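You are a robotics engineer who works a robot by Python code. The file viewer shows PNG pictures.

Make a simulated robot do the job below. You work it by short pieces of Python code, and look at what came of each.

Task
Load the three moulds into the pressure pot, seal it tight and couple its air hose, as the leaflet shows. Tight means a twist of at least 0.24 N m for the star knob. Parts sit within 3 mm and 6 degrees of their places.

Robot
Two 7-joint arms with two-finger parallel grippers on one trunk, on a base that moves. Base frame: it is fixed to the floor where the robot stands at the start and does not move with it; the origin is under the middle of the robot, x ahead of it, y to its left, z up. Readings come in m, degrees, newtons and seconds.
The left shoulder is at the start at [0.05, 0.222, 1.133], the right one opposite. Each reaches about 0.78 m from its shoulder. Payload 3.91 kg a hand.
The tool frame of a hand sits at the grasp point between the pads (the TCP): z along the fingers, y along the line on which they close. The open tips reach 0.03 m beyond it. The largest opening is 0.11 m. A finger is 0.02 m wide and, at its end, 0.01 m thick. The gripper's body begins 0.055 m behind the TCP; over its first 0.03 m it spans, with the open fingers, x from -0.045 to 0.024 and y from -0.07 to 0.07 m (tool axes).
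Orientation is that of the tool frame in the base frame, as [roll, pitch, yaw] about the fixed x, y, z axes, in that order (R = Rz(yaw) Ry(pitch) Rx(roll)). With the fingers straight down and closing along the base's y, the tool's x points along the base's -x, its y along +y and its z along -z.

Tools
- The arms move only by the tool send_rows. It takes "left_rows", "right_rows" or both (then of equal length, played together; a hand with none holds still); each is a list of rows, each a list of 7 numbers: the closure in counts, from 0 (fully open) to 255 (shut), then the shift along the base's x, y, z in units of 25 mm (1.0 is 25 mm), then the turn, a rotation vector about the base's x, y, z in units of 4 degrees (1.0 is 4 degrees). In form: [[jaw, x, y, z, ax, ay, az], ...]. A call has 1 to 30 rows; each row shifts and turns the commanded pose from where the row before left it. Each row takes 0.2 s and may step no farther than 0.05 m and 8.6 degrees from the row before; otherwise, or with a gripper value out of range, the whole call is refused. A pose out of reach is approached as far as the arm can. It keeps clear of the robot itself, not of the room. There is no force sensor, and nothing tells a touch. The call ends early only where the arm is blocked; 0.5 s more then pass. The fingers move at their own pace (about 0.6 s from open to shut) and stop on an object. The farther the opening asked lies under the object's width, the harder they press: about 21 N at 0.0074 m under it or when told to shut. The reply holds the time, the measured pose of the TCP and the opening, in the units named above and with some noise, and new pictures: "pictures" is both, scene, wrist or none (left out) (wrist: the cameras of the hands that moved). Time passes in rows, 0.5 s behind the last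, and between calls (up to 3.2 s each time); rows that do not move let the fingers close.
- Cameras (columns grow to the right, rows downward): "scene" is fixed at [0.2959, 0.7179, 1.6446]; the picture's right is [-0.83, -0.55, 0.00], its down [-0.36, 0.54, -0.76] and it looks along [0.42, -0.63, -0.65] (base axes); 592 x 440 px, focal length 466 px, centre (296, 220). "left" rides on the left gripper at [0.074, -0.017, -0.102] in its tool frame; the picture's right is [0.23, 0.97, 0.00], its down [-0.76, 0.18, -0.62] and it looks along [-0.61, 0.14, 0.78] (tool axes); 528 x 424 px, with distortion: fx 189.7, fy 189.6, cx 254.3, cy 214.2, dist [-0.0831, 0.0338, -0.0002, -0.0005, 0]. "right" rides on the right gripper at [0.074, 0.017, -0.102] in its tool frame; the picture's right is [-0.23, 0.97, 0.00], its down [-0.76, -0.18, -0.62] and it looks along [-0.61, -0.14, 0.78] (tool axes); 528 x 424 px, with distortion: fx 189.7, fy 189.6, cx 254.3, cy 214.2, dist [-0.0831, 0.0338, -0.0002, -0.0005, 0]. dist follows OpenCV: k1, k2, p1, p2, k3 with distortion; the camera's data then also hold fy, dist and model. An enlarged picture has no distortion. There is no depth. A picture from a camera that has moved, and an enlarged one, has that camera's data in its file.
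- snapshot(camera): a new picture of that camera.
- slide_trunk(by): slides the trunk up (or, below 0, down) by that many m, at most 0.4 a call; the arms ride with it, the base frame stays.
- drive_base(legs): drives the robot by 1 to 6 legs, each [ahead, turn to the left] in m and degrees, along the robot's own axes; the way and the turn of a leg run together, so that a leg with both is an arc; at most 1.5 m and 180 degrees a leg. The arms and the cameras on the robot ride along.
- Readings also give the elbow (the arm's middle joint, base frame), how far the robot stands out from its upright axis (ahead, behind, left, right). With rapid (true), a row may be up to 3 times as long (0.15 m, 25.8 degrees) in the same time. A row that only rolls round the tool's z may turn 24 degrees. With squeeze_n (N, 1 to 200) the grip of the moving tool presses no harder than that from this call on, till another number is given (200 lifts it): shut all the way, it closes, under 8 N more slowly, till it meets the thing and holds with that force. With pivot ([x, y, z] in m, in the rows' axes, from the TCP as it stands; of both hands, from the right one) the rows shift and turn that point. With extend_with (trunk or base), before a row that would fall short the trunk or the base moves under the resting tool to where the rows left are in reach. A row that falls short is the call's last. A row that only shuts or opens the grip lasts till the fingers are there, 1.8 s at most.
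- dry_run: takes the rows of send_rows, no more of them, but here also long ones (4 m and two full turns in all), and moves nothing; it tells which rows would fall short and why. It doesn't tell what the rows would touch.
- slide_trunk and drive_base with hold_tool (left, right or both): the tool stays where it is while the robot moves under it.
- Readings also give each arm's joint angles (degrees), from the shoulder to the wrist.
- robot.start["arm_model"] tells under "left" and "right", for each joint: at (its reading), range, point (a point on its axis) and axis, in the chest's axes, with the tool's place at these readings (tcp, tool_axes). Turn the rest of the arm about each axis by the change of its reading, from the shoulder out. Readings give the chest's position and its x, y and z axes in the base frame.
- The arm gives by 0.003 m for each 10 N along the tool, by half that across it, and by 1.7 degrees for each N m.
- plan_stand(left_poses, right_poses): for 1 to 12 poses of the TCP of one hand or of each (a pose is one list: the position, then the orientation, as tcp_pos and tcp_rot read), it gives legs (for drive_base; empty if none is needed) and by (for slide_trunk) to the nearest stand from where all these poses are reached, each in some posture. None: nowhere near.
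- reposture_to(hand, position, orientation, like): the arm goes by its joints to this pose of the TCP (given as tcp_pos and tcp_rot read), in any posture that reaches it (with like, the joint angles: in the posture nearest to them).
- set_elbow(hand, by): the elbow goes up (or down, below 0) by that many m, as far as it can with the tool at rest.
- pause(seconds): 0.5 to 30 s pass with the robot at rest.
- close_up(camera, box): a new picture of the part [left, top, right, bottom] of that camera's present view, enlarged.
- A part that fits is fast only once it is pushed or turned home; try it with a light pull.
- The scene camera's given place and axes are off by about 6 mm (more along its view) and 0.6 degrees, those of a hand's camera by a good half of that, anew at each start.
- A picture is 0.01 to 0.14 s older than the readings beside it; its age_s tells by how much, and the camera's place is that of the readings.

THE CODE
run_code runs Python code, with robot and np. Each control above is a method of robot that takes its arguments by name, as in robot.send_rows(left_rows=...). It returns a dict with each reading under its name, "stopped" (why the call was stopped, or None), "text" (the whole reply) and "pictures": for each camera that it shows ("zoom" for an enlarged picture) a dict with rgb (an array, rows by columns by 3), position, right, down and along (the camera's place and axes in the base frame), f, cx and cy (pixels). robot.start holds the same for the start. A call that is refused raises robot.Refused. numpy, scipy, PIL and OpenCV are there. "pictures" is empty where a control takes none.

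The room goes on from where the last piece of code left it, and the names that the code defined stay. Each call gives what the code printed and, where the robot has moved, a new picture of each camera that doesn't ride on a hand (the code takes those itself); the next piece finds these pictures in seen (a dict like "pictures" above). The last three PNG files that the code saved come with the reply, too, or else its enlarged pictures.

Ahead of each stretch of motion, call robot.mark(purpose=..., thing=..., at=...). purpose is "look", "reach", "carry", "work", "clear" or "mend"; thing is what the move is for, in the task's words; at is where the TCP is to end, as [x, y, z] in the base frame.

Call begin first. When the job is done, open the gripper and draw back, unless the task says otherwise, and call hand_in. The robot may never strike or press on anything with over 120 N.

Request:
begin()

```text
The code runs in /workdir/runs/start0.
time: 0.0
left_tcp_pos: [0.3511, 0.1985, 1.1777]
left_tcp_rot: [-179.9, -0.1, -179.9]
left_grip_width: 0.1103
left_joint angles: [118.2, 48.0, -77.6, 106.5, 120.1, -114.8, 67.6]
left_elbow: [0.2352, 0.4291, 1.2367]
right_tcp_pos: [0.3178, -0.1238, 1.1668]
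right_tcp_rot: [-180.0, 0.0, 180.0]
right_grip_width: 0.1102
right_joint angles: [109.3, 35.3, -65.6, 111.6, -59.5, 115.2, -93.2]
right_elbow: [0.2873, -0.3778, 1.2266]
trunk travel left (down, up): [-0.375, 0.107]
robot x, y, heading: [-0.0043, -0.0011, -0.1]
stands out: [0.396, 0.293, 0.497, 0.447]
chest position: [-0.0001, 0.0005, 1.1331]
chest axes: [[1.0, 0.0, 0.0], [0.0, 1.0, 0.0], [0.0, 0.0, 1.0]]
at 0 s; pictures: scene
```

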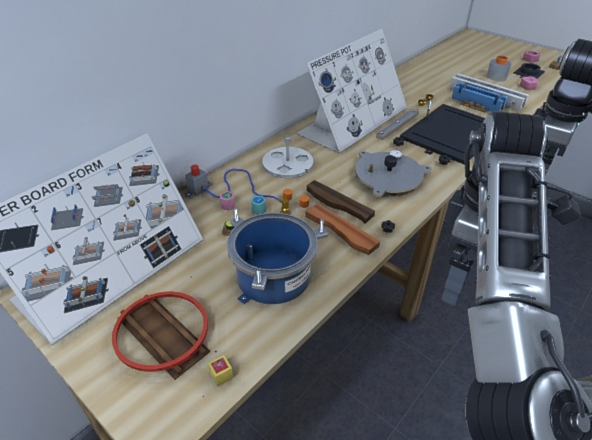

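```python
from PIL import Image
import cv2, json
print(robot.start.keys())
for k,v in robot.start.items():
    if k not in('pictures',): print(k, v)
sp=robot.start['pictures']['scene']
print({k:v for k,v in sp.items() if k!='rgb'})
r=robot.close_up(camera='scene', box=[300,20,420,160])
print({k:v for k,v in r['pictures']['zoom'].items() if k!='rgb'}, r['pictures']['zoom']['rgb'].shape)
Image.fromarray(r['pictures']['zoom']['rgb']).save('a.png')
r=robot.close_up(camera='scene', box=[180,130,340,310])
Image.fromarray(r['pictures']['zoom']['rgb']).save('b.png')
r=robot.close_up(camera='scene', box=[330,110,450,260])
Image.fromarray(r['pictures']['zoom']['rgb']).save('c.png')
```

```text
dict_keys(['stopped', 'text', 'time', 'left_tcp_pos', 'left_tcp_rot', 'left_grip_width', 'left_joint angles', 'left_elbow', 'right_tcp_pos', 'right_tcp_rot', 'right_grip_width', 'right_joint angles', 'right_elbow', 'trunk travel left (down, up)', 'robot x, y, heading', 'stands out', 'chest position', 'chest axes', 'pictures', 'arm_model'])
stopped None
text time: 0.0
left_tcp_pos: [0.3511, 0.1985, 1.1777]
left_tcp_rot: [-179.9, -0.1, -179.9]
left_grip_width: 0.1103
left_joint angles: [118.2, 48.0, -77.6, 106.5, 120.1, -114.8, 67.6]
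left_elbow: [0.2352, 0.4291, 1.2367]
right_tcp_pos: [0.3178, -0.1238, 1.1668]
right_tcp_rot: [-180.0, 0.0, 180.0]
right_grip_width: 0.1102
right_joint angles: [109.3, 35.3, -65.6, 111.6, -59.5, 115.2, -93.2]
right_elbow: [0.2873, -0.3778, 1.2266]
trunk travel left (down, up): [-0.375, 0.107]
robot x, y, heading: [-0.0043, -0.0011, -0.1]
stands out: [0.396, 0.293, 0.497, 0.447]
chest position: [-0.0001, 0.0005, 1.1331]
chest axes: [[1.0, 0.0, 0.0], [0.0, 1.0, 0.0], [0.0, 0.0, 1.0]]
time 0.0
left_tcp_pos [0.3511, 0.1985, 1.1777]
left_tcp_rot [-179.9, -0.1, -179.9]
left_grip_width 0.1103
left_joint angles [118.2, 48.0, -77.6, 106.5, 120.1, -114.8, 67.6]
left_elbow [0.2352, 0.4291, 1.2367]
right_tcp_pos [0.3178, -0.1238, 1.1668]
right_tcp_rot [-180.0, 0.0, 180.0]
right_grip_width 0.1102
right_joint angles [109.3, 35.3, -65.6, 111.6, -59.5, 115.2, -93.2]
right_elbow [0.2873, -0.3778, 1.2266]
trunk travel left (down, up) [-0.375, 0.107]
robot x, y, heading [-0.0043, -0.0011, -0.1]
stands out [0.396, 0.293, 0.497, 0.447]
chest position [-0.0001, 0.0005, 1.1331]
chest axes [[1.0, 0.0, 0.0], [0.0, 1.0, 0.0], [0.0, 0.0, 1.0]]
arm_model {'left': {'at': [118.18, 48.01, -77.63, 106.55, 120.07, -114.77, 67.57], 'range': [[-66.0, 170.0], [-23.0, 147.0], [-147.0, 147.0], [2.0, 144.0], [-164.0, 164.0], [-115.0, 115.0], [-172.0, 172.0]], 'point': [[0.05, 0.1578, 0.0], [0.05, 0.2222, 0.0], [0.1026, 0.2886, 0.0282], [0.2363, 0.4304, 0.1046], [0.2828, 0.3637, 0.1524], [0.3511, 0.1995, 0.2346], [0.351, 0.1995, 0.1796]], 'axis': [[0.0, -1.0, 0.0], [-0.4722, 0.0, 0.8815], [-0.5897, -0.7433, -0.3159], [0.6015, -0.1433, -0.7859], [-0.3486, 0.8381, -0.4196], [-0.9234, -0.3837, 0.0008], [0.0004, 0.001, 1.0]], 'slides': [False, False, False, False, False, False, False], 'tcp': [0.351, 0.1993, 0.0446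], 'tool_axes': [[-1.0, -0.0023, 0.0004], [-0.0023, 1.0, -0.001], [-0.0004, -0.001, -1.0]]}, 'right': {'at': [109.34, 35.26, -65.58, 111.57, -59.53, 115.16, -93.21], 'range': [[-66.0, 170.0], [-23.0, 147.0], [-147.0, 147.0], [2.0, 144.0], [-164.0, 164.0], [-115.0, 115.0], [-172.0, 172.0]], 'point': [[0.05, -0.1578, 0.0], [0.05, -0.2222, 0.0], [0.1188, -0.2738, 0.0241], [0.2865, -0.3792, 0.0918], [0.3081, -0.3012, 0.1401], [0.318, -0.1242, 0.2234], [0.318, -0.1242, 0.1684]], 'axis': [[0.0, -1.0, 0.0], [0.3312, 0.0, -0.9436], [0.7705, -0.5773, 0.2704], [-0.5267, -0.3375, 0.7802], [0.0507, 0.9037, 0.4252], [-0.9984, 0.056, 0.0001], [-0.0001, 0.0, -1.0]], 'slides': [False, False, False, False, False, False, False], 'tcp': [0.318, -0.1242, 0.0334], 'tool_axes': [[-1.0, 0.0, 0.0001], [0.0, 1.0, 0.0], [-0.0001, 0.0, -1.0]]}}
{'position': array([0.2959, 0.7179, 1.6446]), 'right': array([-0.8319, -0.5549,  0.    ]), 'down': array([-0.3605,  0.5406, -0.7601]), 'along': array([ 0.4218, -0.6324, -0.6498]), 'f': 466.5, 'cx': 296.0, 'cy': 220.0, 'age_s': 0.077}
{'position': array([0.2959, 0.7179, 1.6446]), 'right': array([-0.8319, -0.5549,  0.    ]), 'down': array([-0.3605,  0.5406, -0.7601]), 'along': array([ 0.4218, -0.6324, -0.6498]), 'f': 1466.2, 'cx': 94.9, 'cy': 628.6, 'age_s': 0.077} (440, 592, 3)
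at 0 s; pictures: a.png, b.png, c.png
```

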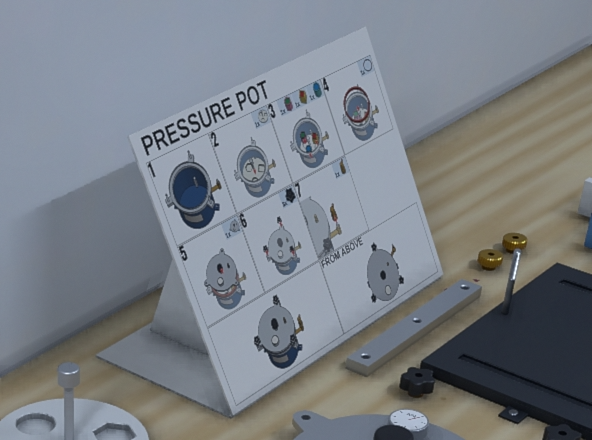

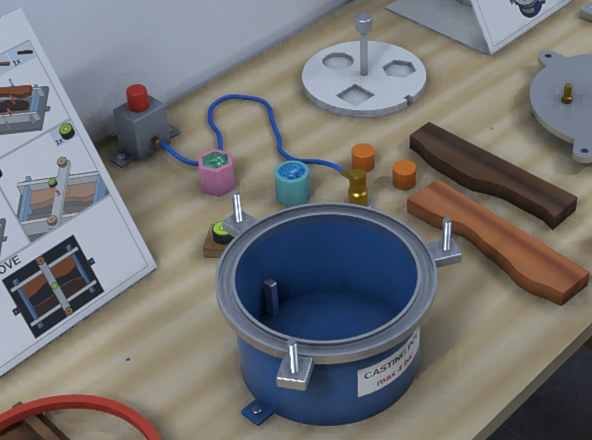

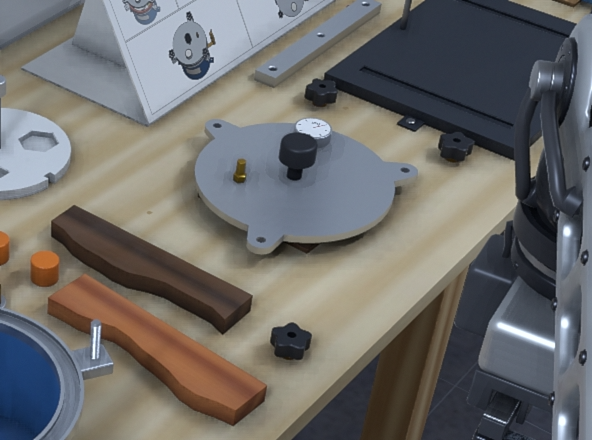

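```python
def zoom(cam,box,name,up=1):
    r=robot.close_up(camera=cam, box=box)
    p=r['pictures']['zoom']
    im=Image.fromarray(p['rgb'])
    if up!=1: im=im.resize((int(im.width*up),int(im.height*up)),Image.LANCZOS)
    im.save(name)
    return p
zoom('scene',[308,50,362,100],'a.png',2)
zoom('scene',[345,35,399,85],'b.png',2)
zoom('scene',[322,75,382,125],'c.png',2)
```

```text
at 0 s; pictures: a.png, b.png, c.png
```

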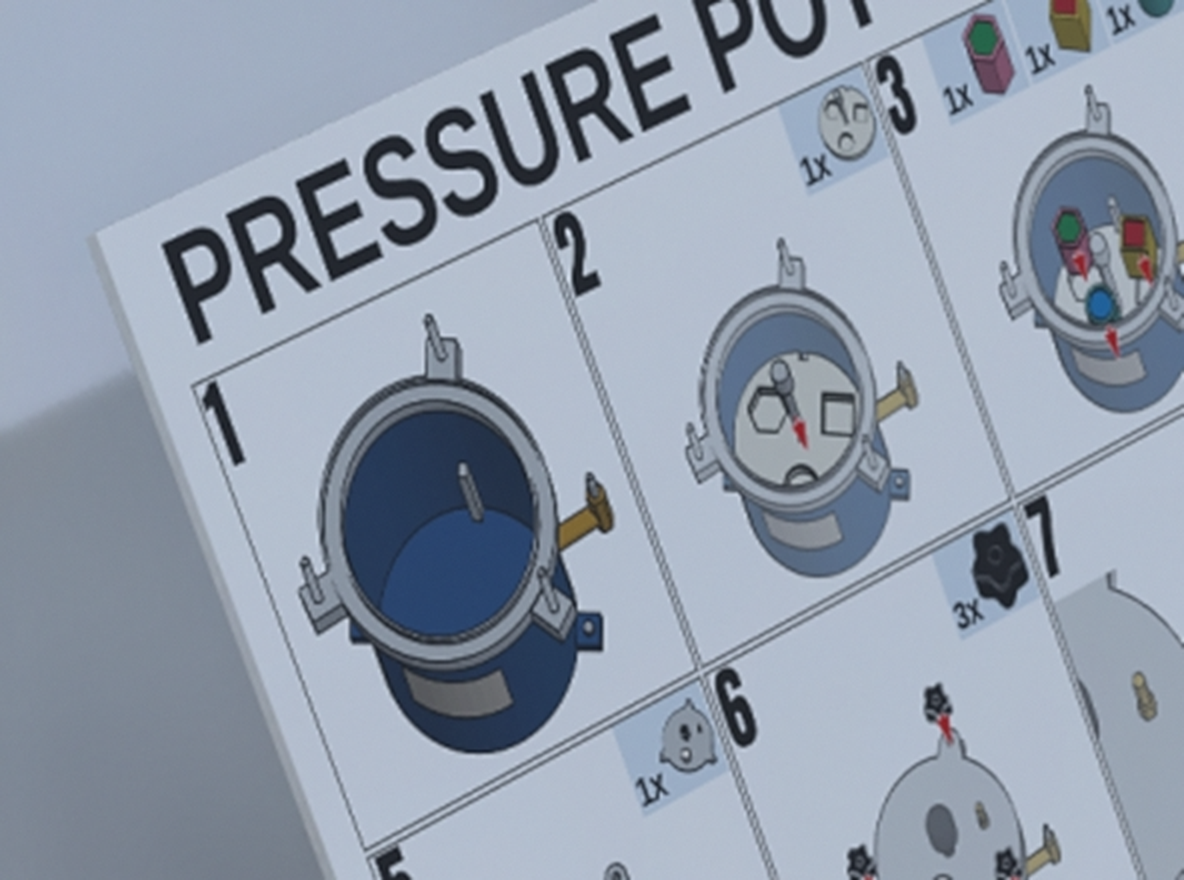

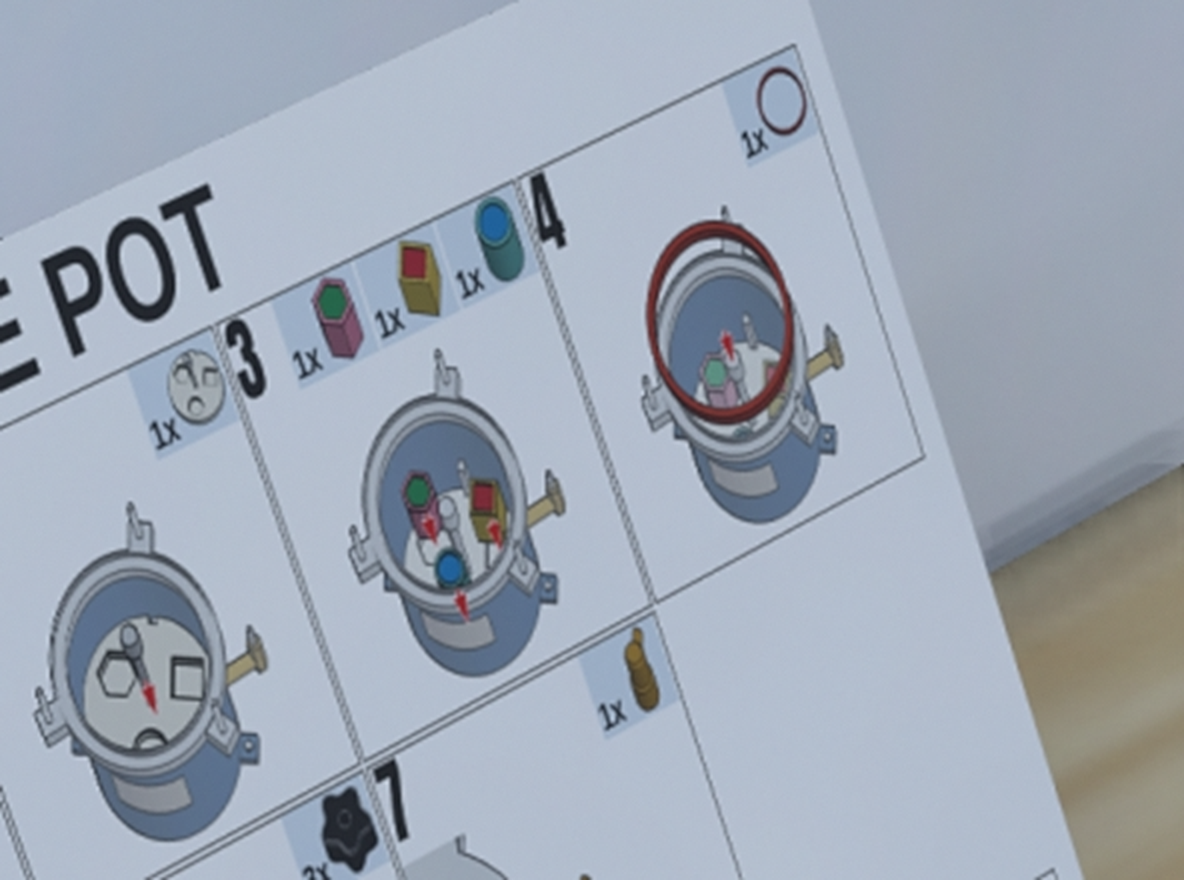

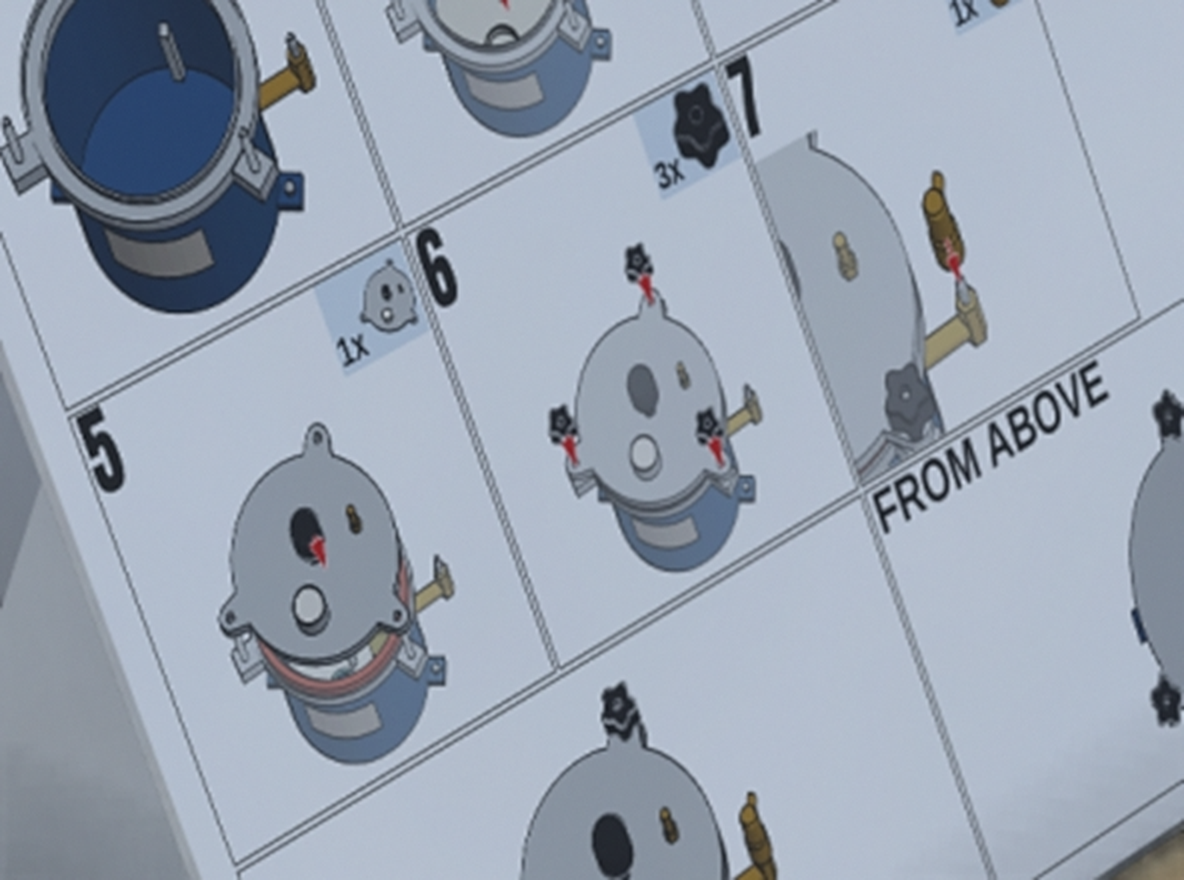

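```python
zoom('scene',[335,85,409,150],'a.png',2)
zoom('scene',[215,185,335,305],'b.png',2)
zoom('scene',[180,155,320,235],'c.png',2)
```

```text
at 0 s; pictures: a.png, b.png, c.png
```

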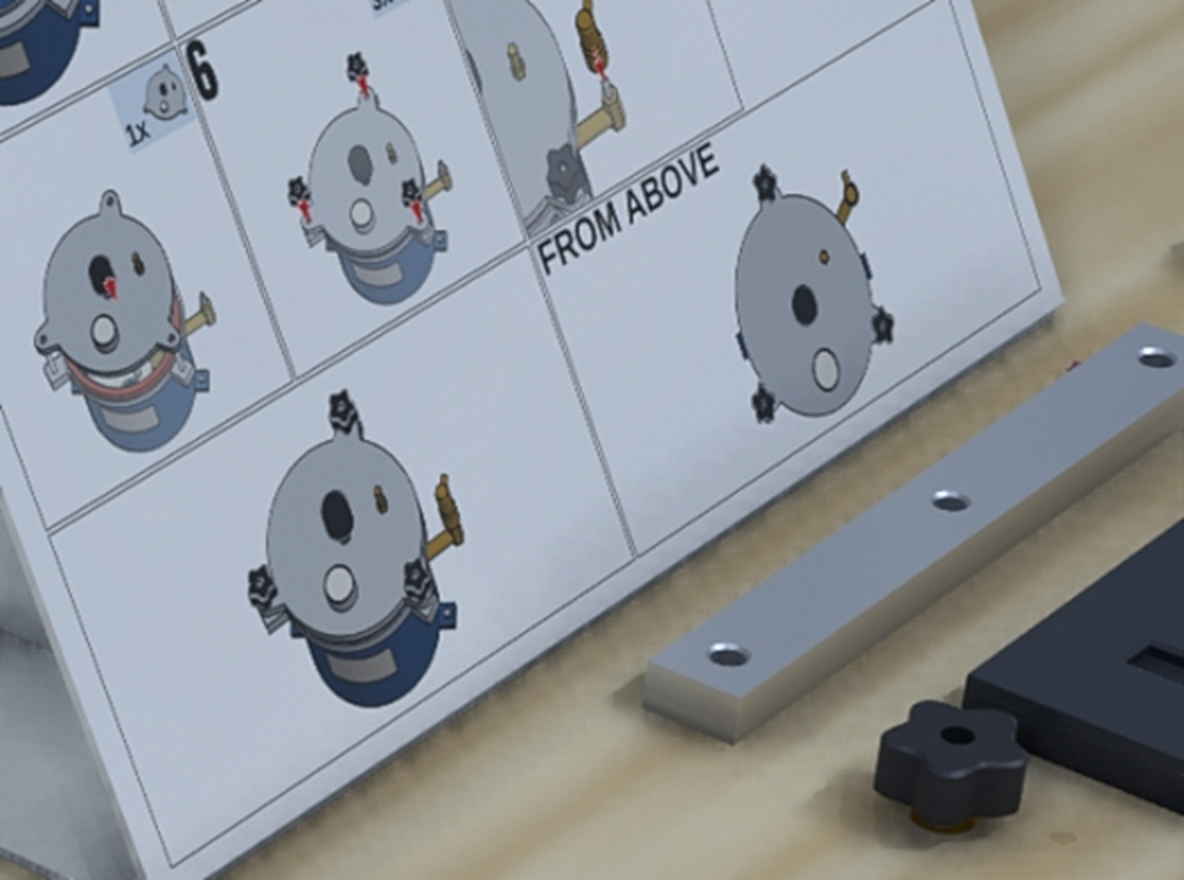

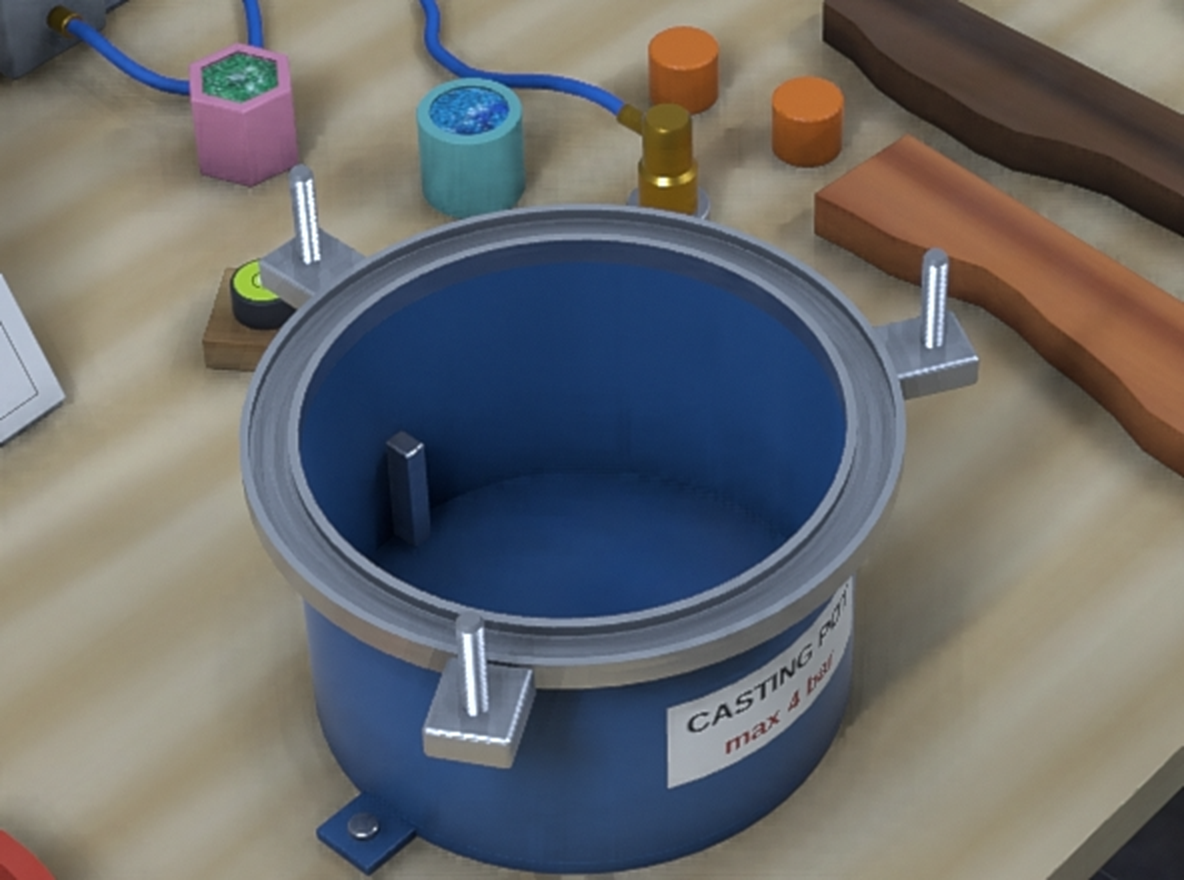

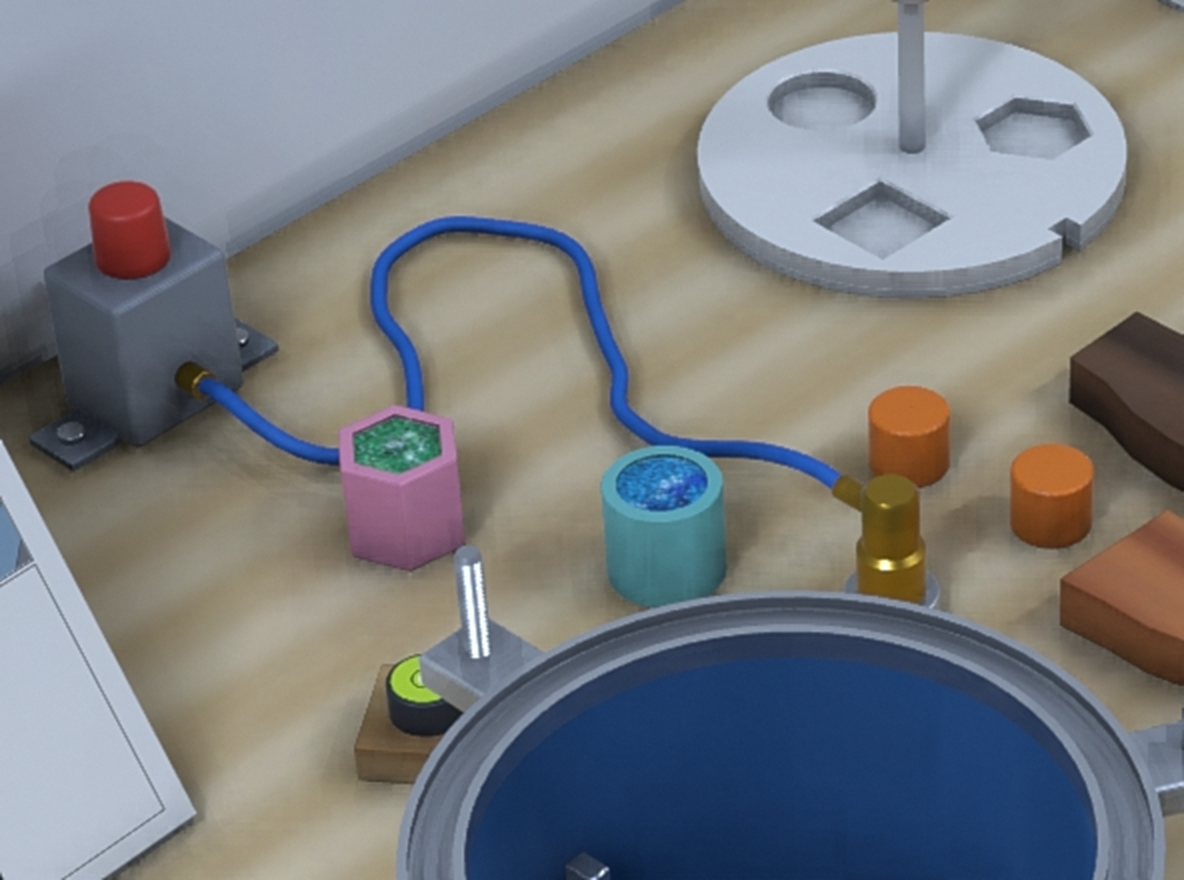

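```python
zoom('scene',[100,275,250,400],'a.png',2)
def snap(cam,name,up=2):
    r=robot.snapshot(camera=cam)
    p=r['pictures'][cam]
    im=Image.fromarray(p['rgb'])
    im=im.resize((int(im.width*up),int(im.height*up)),Image.LANCZOS)
    im.save(name)
    return p
pl0=snap('left','b.png'); pr0=snap('right','c.png')
print({k:v for k,v in pl0.items() if k!='rgb'})
print({k:v for k,v in pr0.items() if k!='rgb'})
```

```text
{'position': array([0.2773, 0.1819, 1.2801]), 'right': array([-2.282e-01,  9.736e-01,  7.000e-04]), 'down': array([0.7626, 0.1782, 0.6219]), 'along': array([ 0.6054,  0.1424, -0.7831]), 'f': 189.7, 'cx': 254.3, 'cy': 214.2, 'fy': 189.6, 'dist': array([-0.0831,  0.0338, -0.0002, -0.0005,  0.    ]), 'model': 'radial', 'age_s': 0.042}
{'position': array([ 0.2446, -0.1078,  1.2672]), 'right': array([ 2.269e-01,  9.739e-01, -7.000e-04]), 'down': array([ 0.7617, -0.177 ,  0.6233]), 'along': array([ 0.6069, -0.142 , -0.782 ]), 'f': 189.7, 'cx': 254.3, 'cy': 214.2, 'fy': 189.6, 'dist': array([-0.0831,  0.0338, -0.0002, -0.0005,  0.    ]), 'model': 'radial', 'age_s': 0.029}
at 0 s; pictures: a.png, b.png, c.png
```

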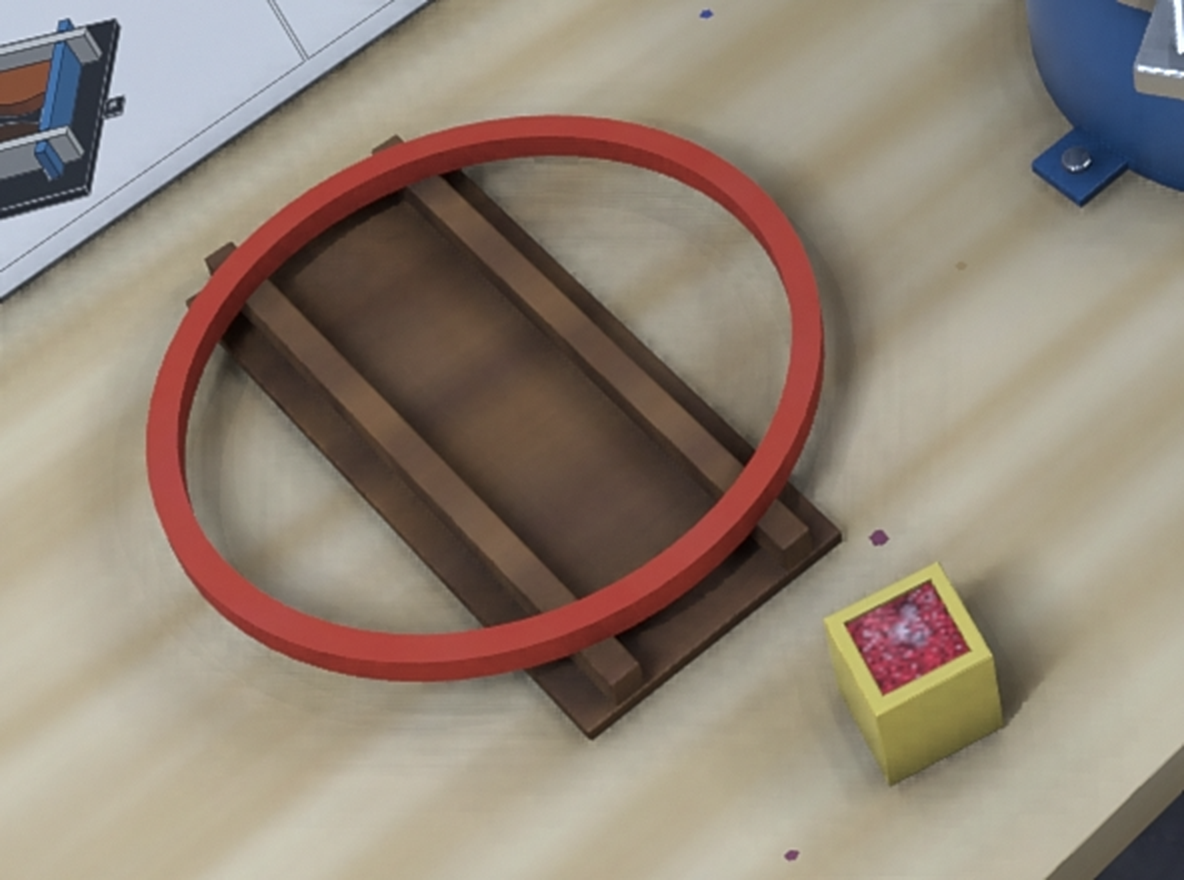

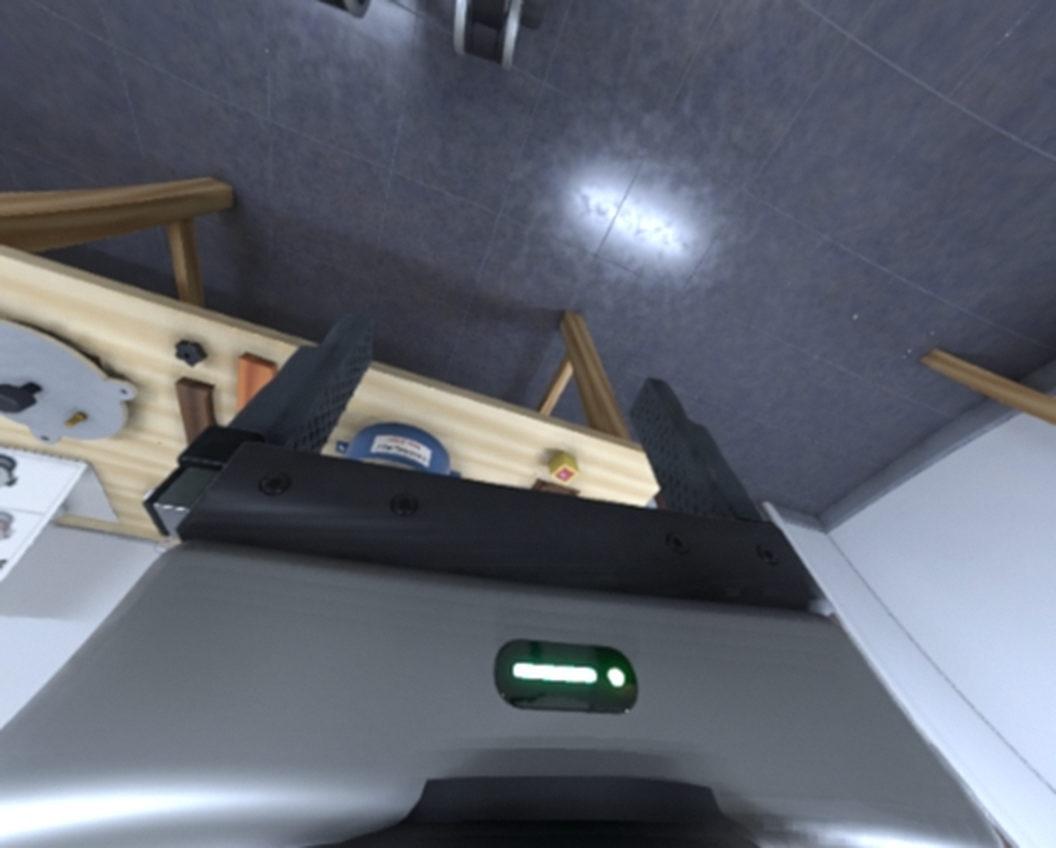

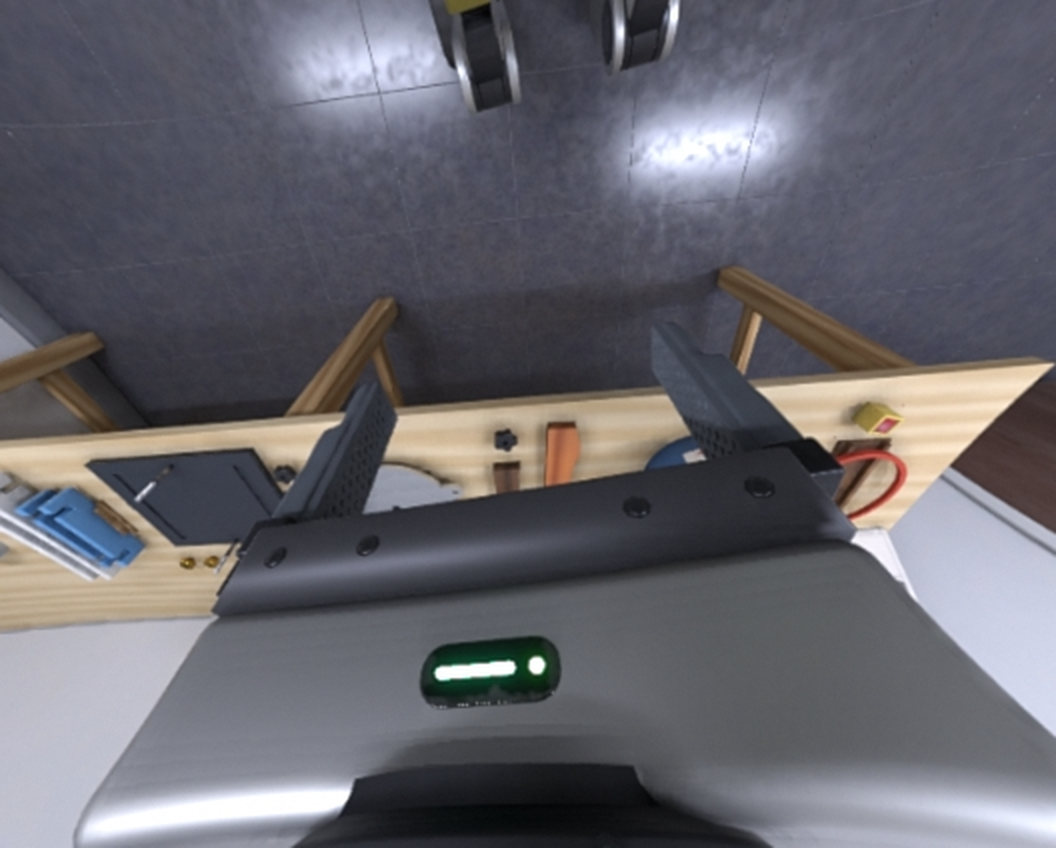

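```python
from scipy.spatial.transform import Rotation as Rot
from scipy.optimize import least_squares
def ray(p,u,v):
    if 'dist' in p and p.get('dist') is not None and np.any(np.array(p['dist'])!=0):
        K=np.array([[p['f'],0,p['cx']],[0,p.get('fy',p['f']),p['cy']],[0,0,1]])
        x,y=cv2.undistortPointsIter(np.array([[[u,v]]],float),K,np.array(p['dist'],float),None,None,(cv2.TERM_CRITERIA_COUNT|cv2.TERM_CRITERIA_EPS,50,1e-9))[0,0]
    else:
        x=(u-p['cx'])/p['f']; y=(v-p['cy'])/p.get('fy',p['f'])
    d=x*np.array(p['right'])+y*np.array(p['down'])+np.array(p['along'])
    return np.array(p['position']),d/np.linalg.norm(d)
def onz(p,u,v,z):
    o,d=ray(p,u,v); return o+d*(z-o[2])/d[2]
def proj(p,X):
    X=np.atleast_2d(X)-np.array(p['position'])
    z=X@p['along']; x=X@p['right']/z; y=X@p['down']/z
    if 'dist' in p and p.get('dist') is not None:
        k1,k2,p1,p2,k3=p['dist']; r2=x*x+y*y; s=1+k1*r2+k2*r2*r2+k3*r2**3
        x,y=x*s+2*p1*x*y+p2*(r2+2*x*x), y*s+p1*(r2+2*y*y)+2*p2*x*y
    return np.stack([p['cx']+p['f']*x,p['cy']+p.get('fy',p['f'])*y],1)
def tri(*rs):
    A=np.zeros((3,3));b=np.zeros(3)
    for o,d in rs:
        M=np.eye(3)-np.outer(d,d);A+=M;b+=M@o
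    X=np.linalg.solve(A,b)
    return X,[float(np.linalg.norm(np.cross(X-o,d))) for o,d in rs]
def u2(p,u,v,up=2): return ray(p,(u+.5)/up-.5,(v+.5)/up-.5)
np.set_printoptions(precision=4,suppress=True)
zl1=zoom('left',[255,210,315,255],'a.png',2)
zr1=zoom('right',[235,200,305,252],'b.png',2)
zs1=zoom('scene',[330,190,420,260],'c.png',2)
print({k:v for k,v in zl1.items() if k!='rgb'})
```

```text
{'position': array([0.2773, 0.1819, 1.2801]), 'right': array([-0.2282,  0.9736,  0.0007]), 'down': array([0.7626, 0.1782, 0.6219]), 'along': array([ 0.6054,  0.1424, -0.7831]), 'f': 1649.0, 'cx': -6.3, 'cy': 51.3, 'age_s': 0.042}
at 0 s; pictures: a.png, b.png, c.png
```

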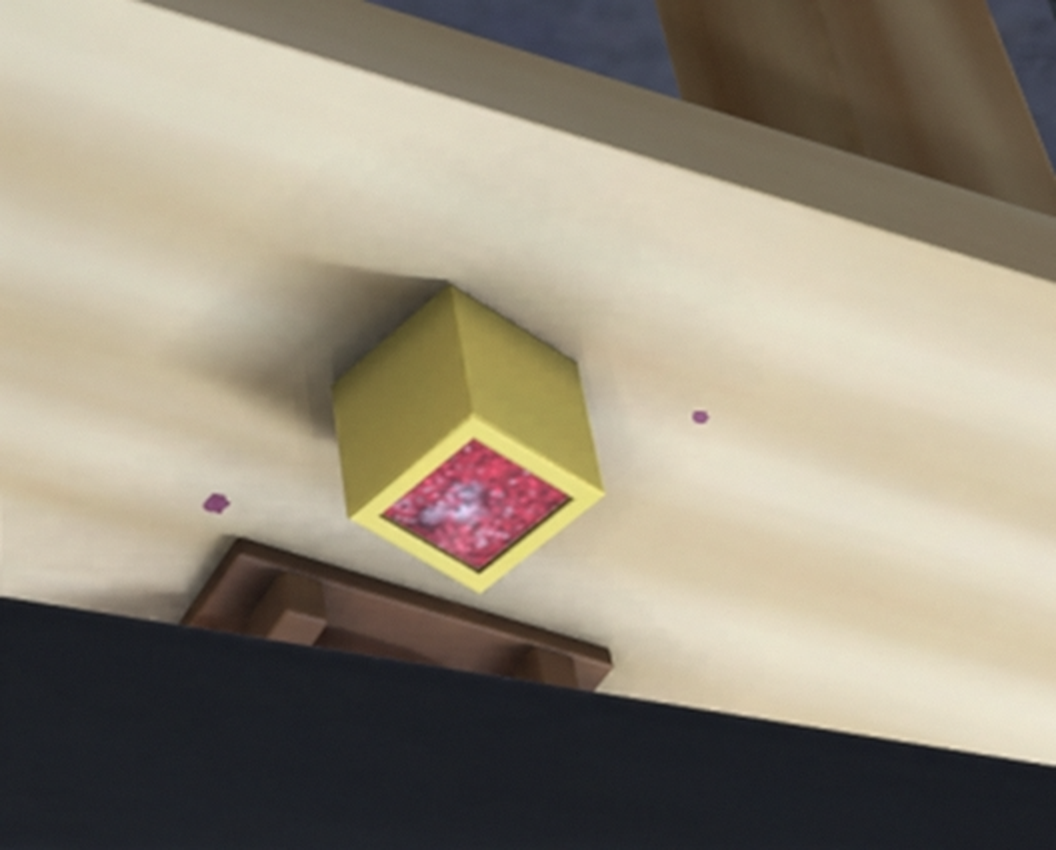

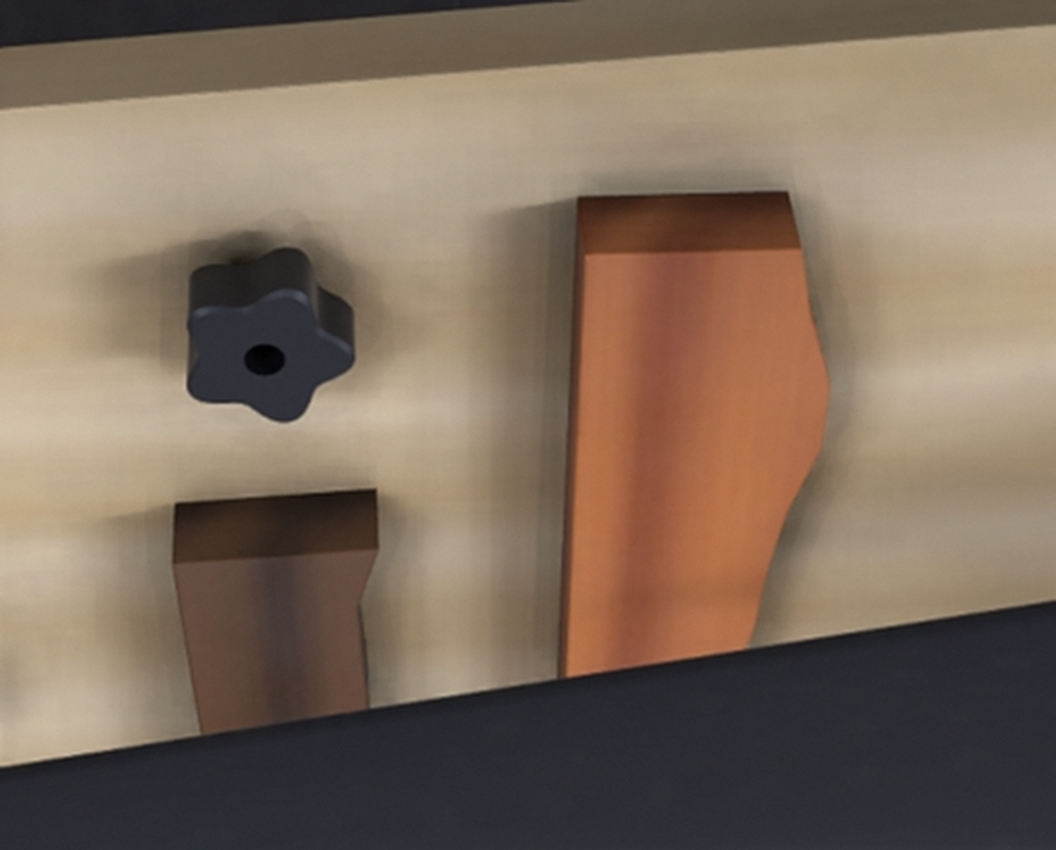

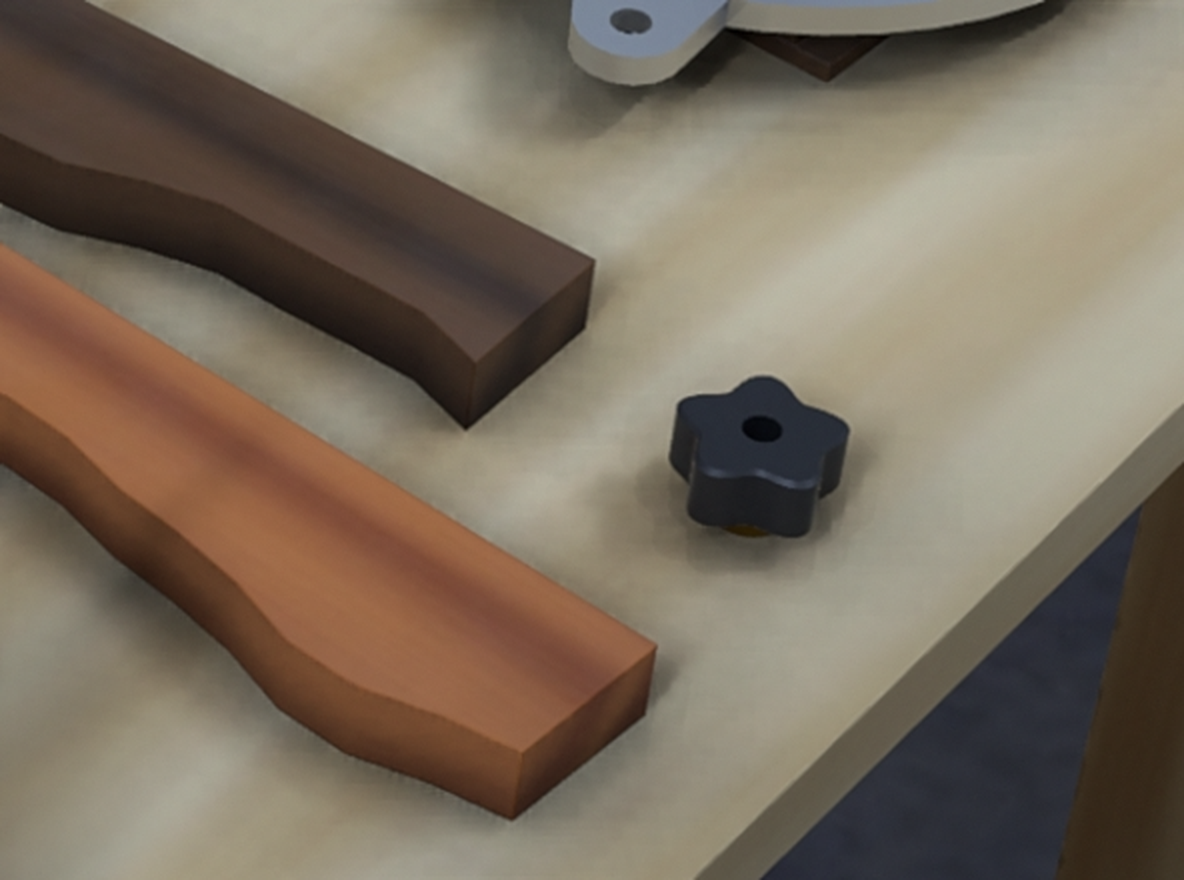

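```python
zs2=zoom('scene',[100,275,250,400],'tmp.png',2)
import os; os.remove('tmp.png')
pairs=[('speck1',zs2,(879,538),zl1,(217,503)),('speck2',zs2,(792,855),zl1,(700,416)),
('sq top A',zs2,(937,563),zl1,(349,517)),('sq top B',zs2,(993,655),zl1,(472,414)),('sq top C',zs2,(876,714),zl1,(604,493)),('sq top D',zs2,(825,620),zl1,(481,592)),
('sq bot B',zs2,(1002,724),zl1,(452,286)),('sq bot C',zs2,(890,783),zl1,(577,362)),
('knob',zs1,(762,428),zr1,(265,359)),('w1 a',zs1,(656,647),zr1,(584,253)),('w1 b',zs1,(522,753),zr1,(800,249)),('w1 c',zs1,(513,820),zr1,(788,192)),('w1 d',zs1,(645,714),zr1,(579,198)),
('w2 a',zs1,(595,261),zr1,(174,564)),('w2 b',zs1,(476,362),zr1,(377,548)),('w2 c',zs1,(467,429),zr1,(376,490)),('w2 d',zs1,(585,328),zr1,(176,504))]
for n,p,a,q,b in pairs:
    print(n,tri(u2(p,*a),u2(q,*b)))
```

```text
speck1 (array([0.7498, 0.3406, 0.7934]), [0.0027346075579136268, 0.002734607557913807])
speck2 (array([0.7031, 0.4303, 0.7929]), [0.0023484593387152505, 0.0023484593387152024])
sq top A (array([0.7107, 0.3543, 0.8312]), [0.002330601362490904, 0.0023306013624905153])
sq top B (array([0.6783, 0.3684, 0.8321]), [0.002267552415353828, 0.0022675524153536546])
sq top C (array([0.6933, 0.4   , 0.8314]), [0.002494076514349748, 0.0024940765143494706])
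sq top D (array([0.7248, 0.3858, 0.8314]), [0.0023179839496750483, 0.002317983949675089])
sq bot B (array([0.6787, 0.3686, 0.7959]), [0.0026647266700869456, 0.0026647266700867474])
sq bot C (array([0.6935, 0.3998, 0.7949]), [0.0028143030255948598, 0.0028143030255949886])
knob (array([ 0.6114, -0.1989,  0.8293]), [0.0002677543262682217, 0.00026775432626828315])
w1 a (array([ 0.6028, -0.1312,  0.8236]), [0.0007349708781731565, 0.0007349708781730881])
w1 b (array([ 0.6119, -0.0889,  0.823 ]), [0.0009105803205181783, 0.000910580320518078])
w1 c (array([ 0.6118, -0.0887,  0.8043]), [0.0009676704405451413, 0.000967670440545255])
w1 d (array([ 0.6028, -0.1307,  0.8053]), [0.0009616572427003678, 0.000961657242700248])
w2 a (array([ 0.6669, -0.2326,  0.8266]), [8.485640431035583e-05, 8.485640431019415e-05])
w2 b (array([ 0.6733, -0.1887,  0.8253]), [3.4199400768521494e-05, 3.419940076858948e-05])
w2 c (array([ 0.6735, -0.1885,  0.8066]), [0.0002880218090936714, 0.00028802180909361384])
w2 d (array([ 0.6671, -0.2328,  0.8072]), [0.00021595029420957428, 0.00021595029420971398])
at 0 s; pictures: 017_zoom.png
```

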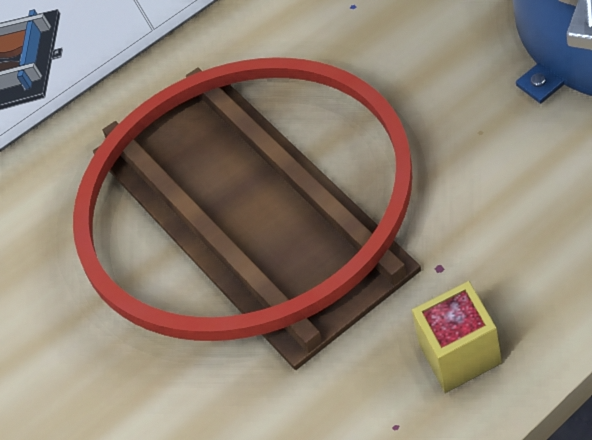

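```python
S=sp
Z={}
Z['pot']=zoom('scene',[215,185,335,305],'tmp.png',2)
Z['hose']=zoom('scene',[180,155,320,235],'tmp.png',2)
Z['lid']=zoom('scene',[345,135,455,205],'a.png',2)
Z['rack']=zoom('scene',[252,128,322,184],'b.png',2)
Z['coup']=zoom('scene',[265,180,315,220],'c.png',2)
os.remove('tmp.png')
def oz(p,u,v,z,up=2):
    o,d=u2(p,u,v,up); return o+d*(z-o[2])/d[2]
T=0.80
for n,uv in [('edge1',(228,440)),('edge2',(380,265)),('edge3',(460,175)),('wall1',(180,196)),('wall2',(300,124)),('leftend',(0,295)),('leftend2',(95,430)),('leaflet a',(338,152)),('leaflet b',(407,108)),('leaflet foot',(298,134)),('leaflet2 a',(202,238)),('leaflet2 b',(51,345))]:
    print(n,onz(S,*uv,T))
print('pot foot',oz(Z['pot'],370,875,T),oz(Z['pot'],580,872,T))
print('hex',oz(Z['hose'],397,445,T+.037),'round',oz(Z['hose'],662,485,T+.037))
print('rack',oz(Z['hose'],912,148,T+.01))
print('coupler',oz(Z['hose'],892,590,T+.005))
print('reg',oz(Z['hose'],130,440,T),oz(Z['hose'],240,385,T))
print('gasket',oz(zs2,487,390,T+.03))
```

```text
edge1 [0.6084 0.4695 0.8   ]
edge2 [ 0.573  -0.0765  0.8   ]
edge3 [ 0.5363 -0.5708  0.8   ]
wall1 [ 1.191  -0.0044  0.8   ]
wall2 [ 1.1327 -0.5633  0.8   ]
leftend [1.2714 0.5063 0.8   ]
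leftend2 [0.8221 0.5902 0.8   ]
leaflet a [ 0.9218 -0.4748  0.8   ]
leaflet b [ 0.8569 -0.8983  0.8   ]
leaflet foot [ 1.0991 -0.4992  0.8   ]
leaflet2 a [1.0116 0.0964 0.8   ]
leaflet2 b [1.0501 0.5238 0.8   ]
pot foot [0.7769 0.2096 0.8   ] [0.7228 0.1721 0.8   ]
hex [ 1.0426 -0.0481  0.837 ] round [ 0.9554 -0.0801  0.837 ]
rack [ 1.0245 -0.3265  0.81  ]
coupler [ 0.8834 -0.1091  0.805 ]
reg [ 1.1568 -0.0334  0.8   ] [ 1.1464 -0.0791  0.8   ]
gasket [0.8645 0.3813 0.83  ]
at 0 s; pictures: a.png, b.png, c.png
```

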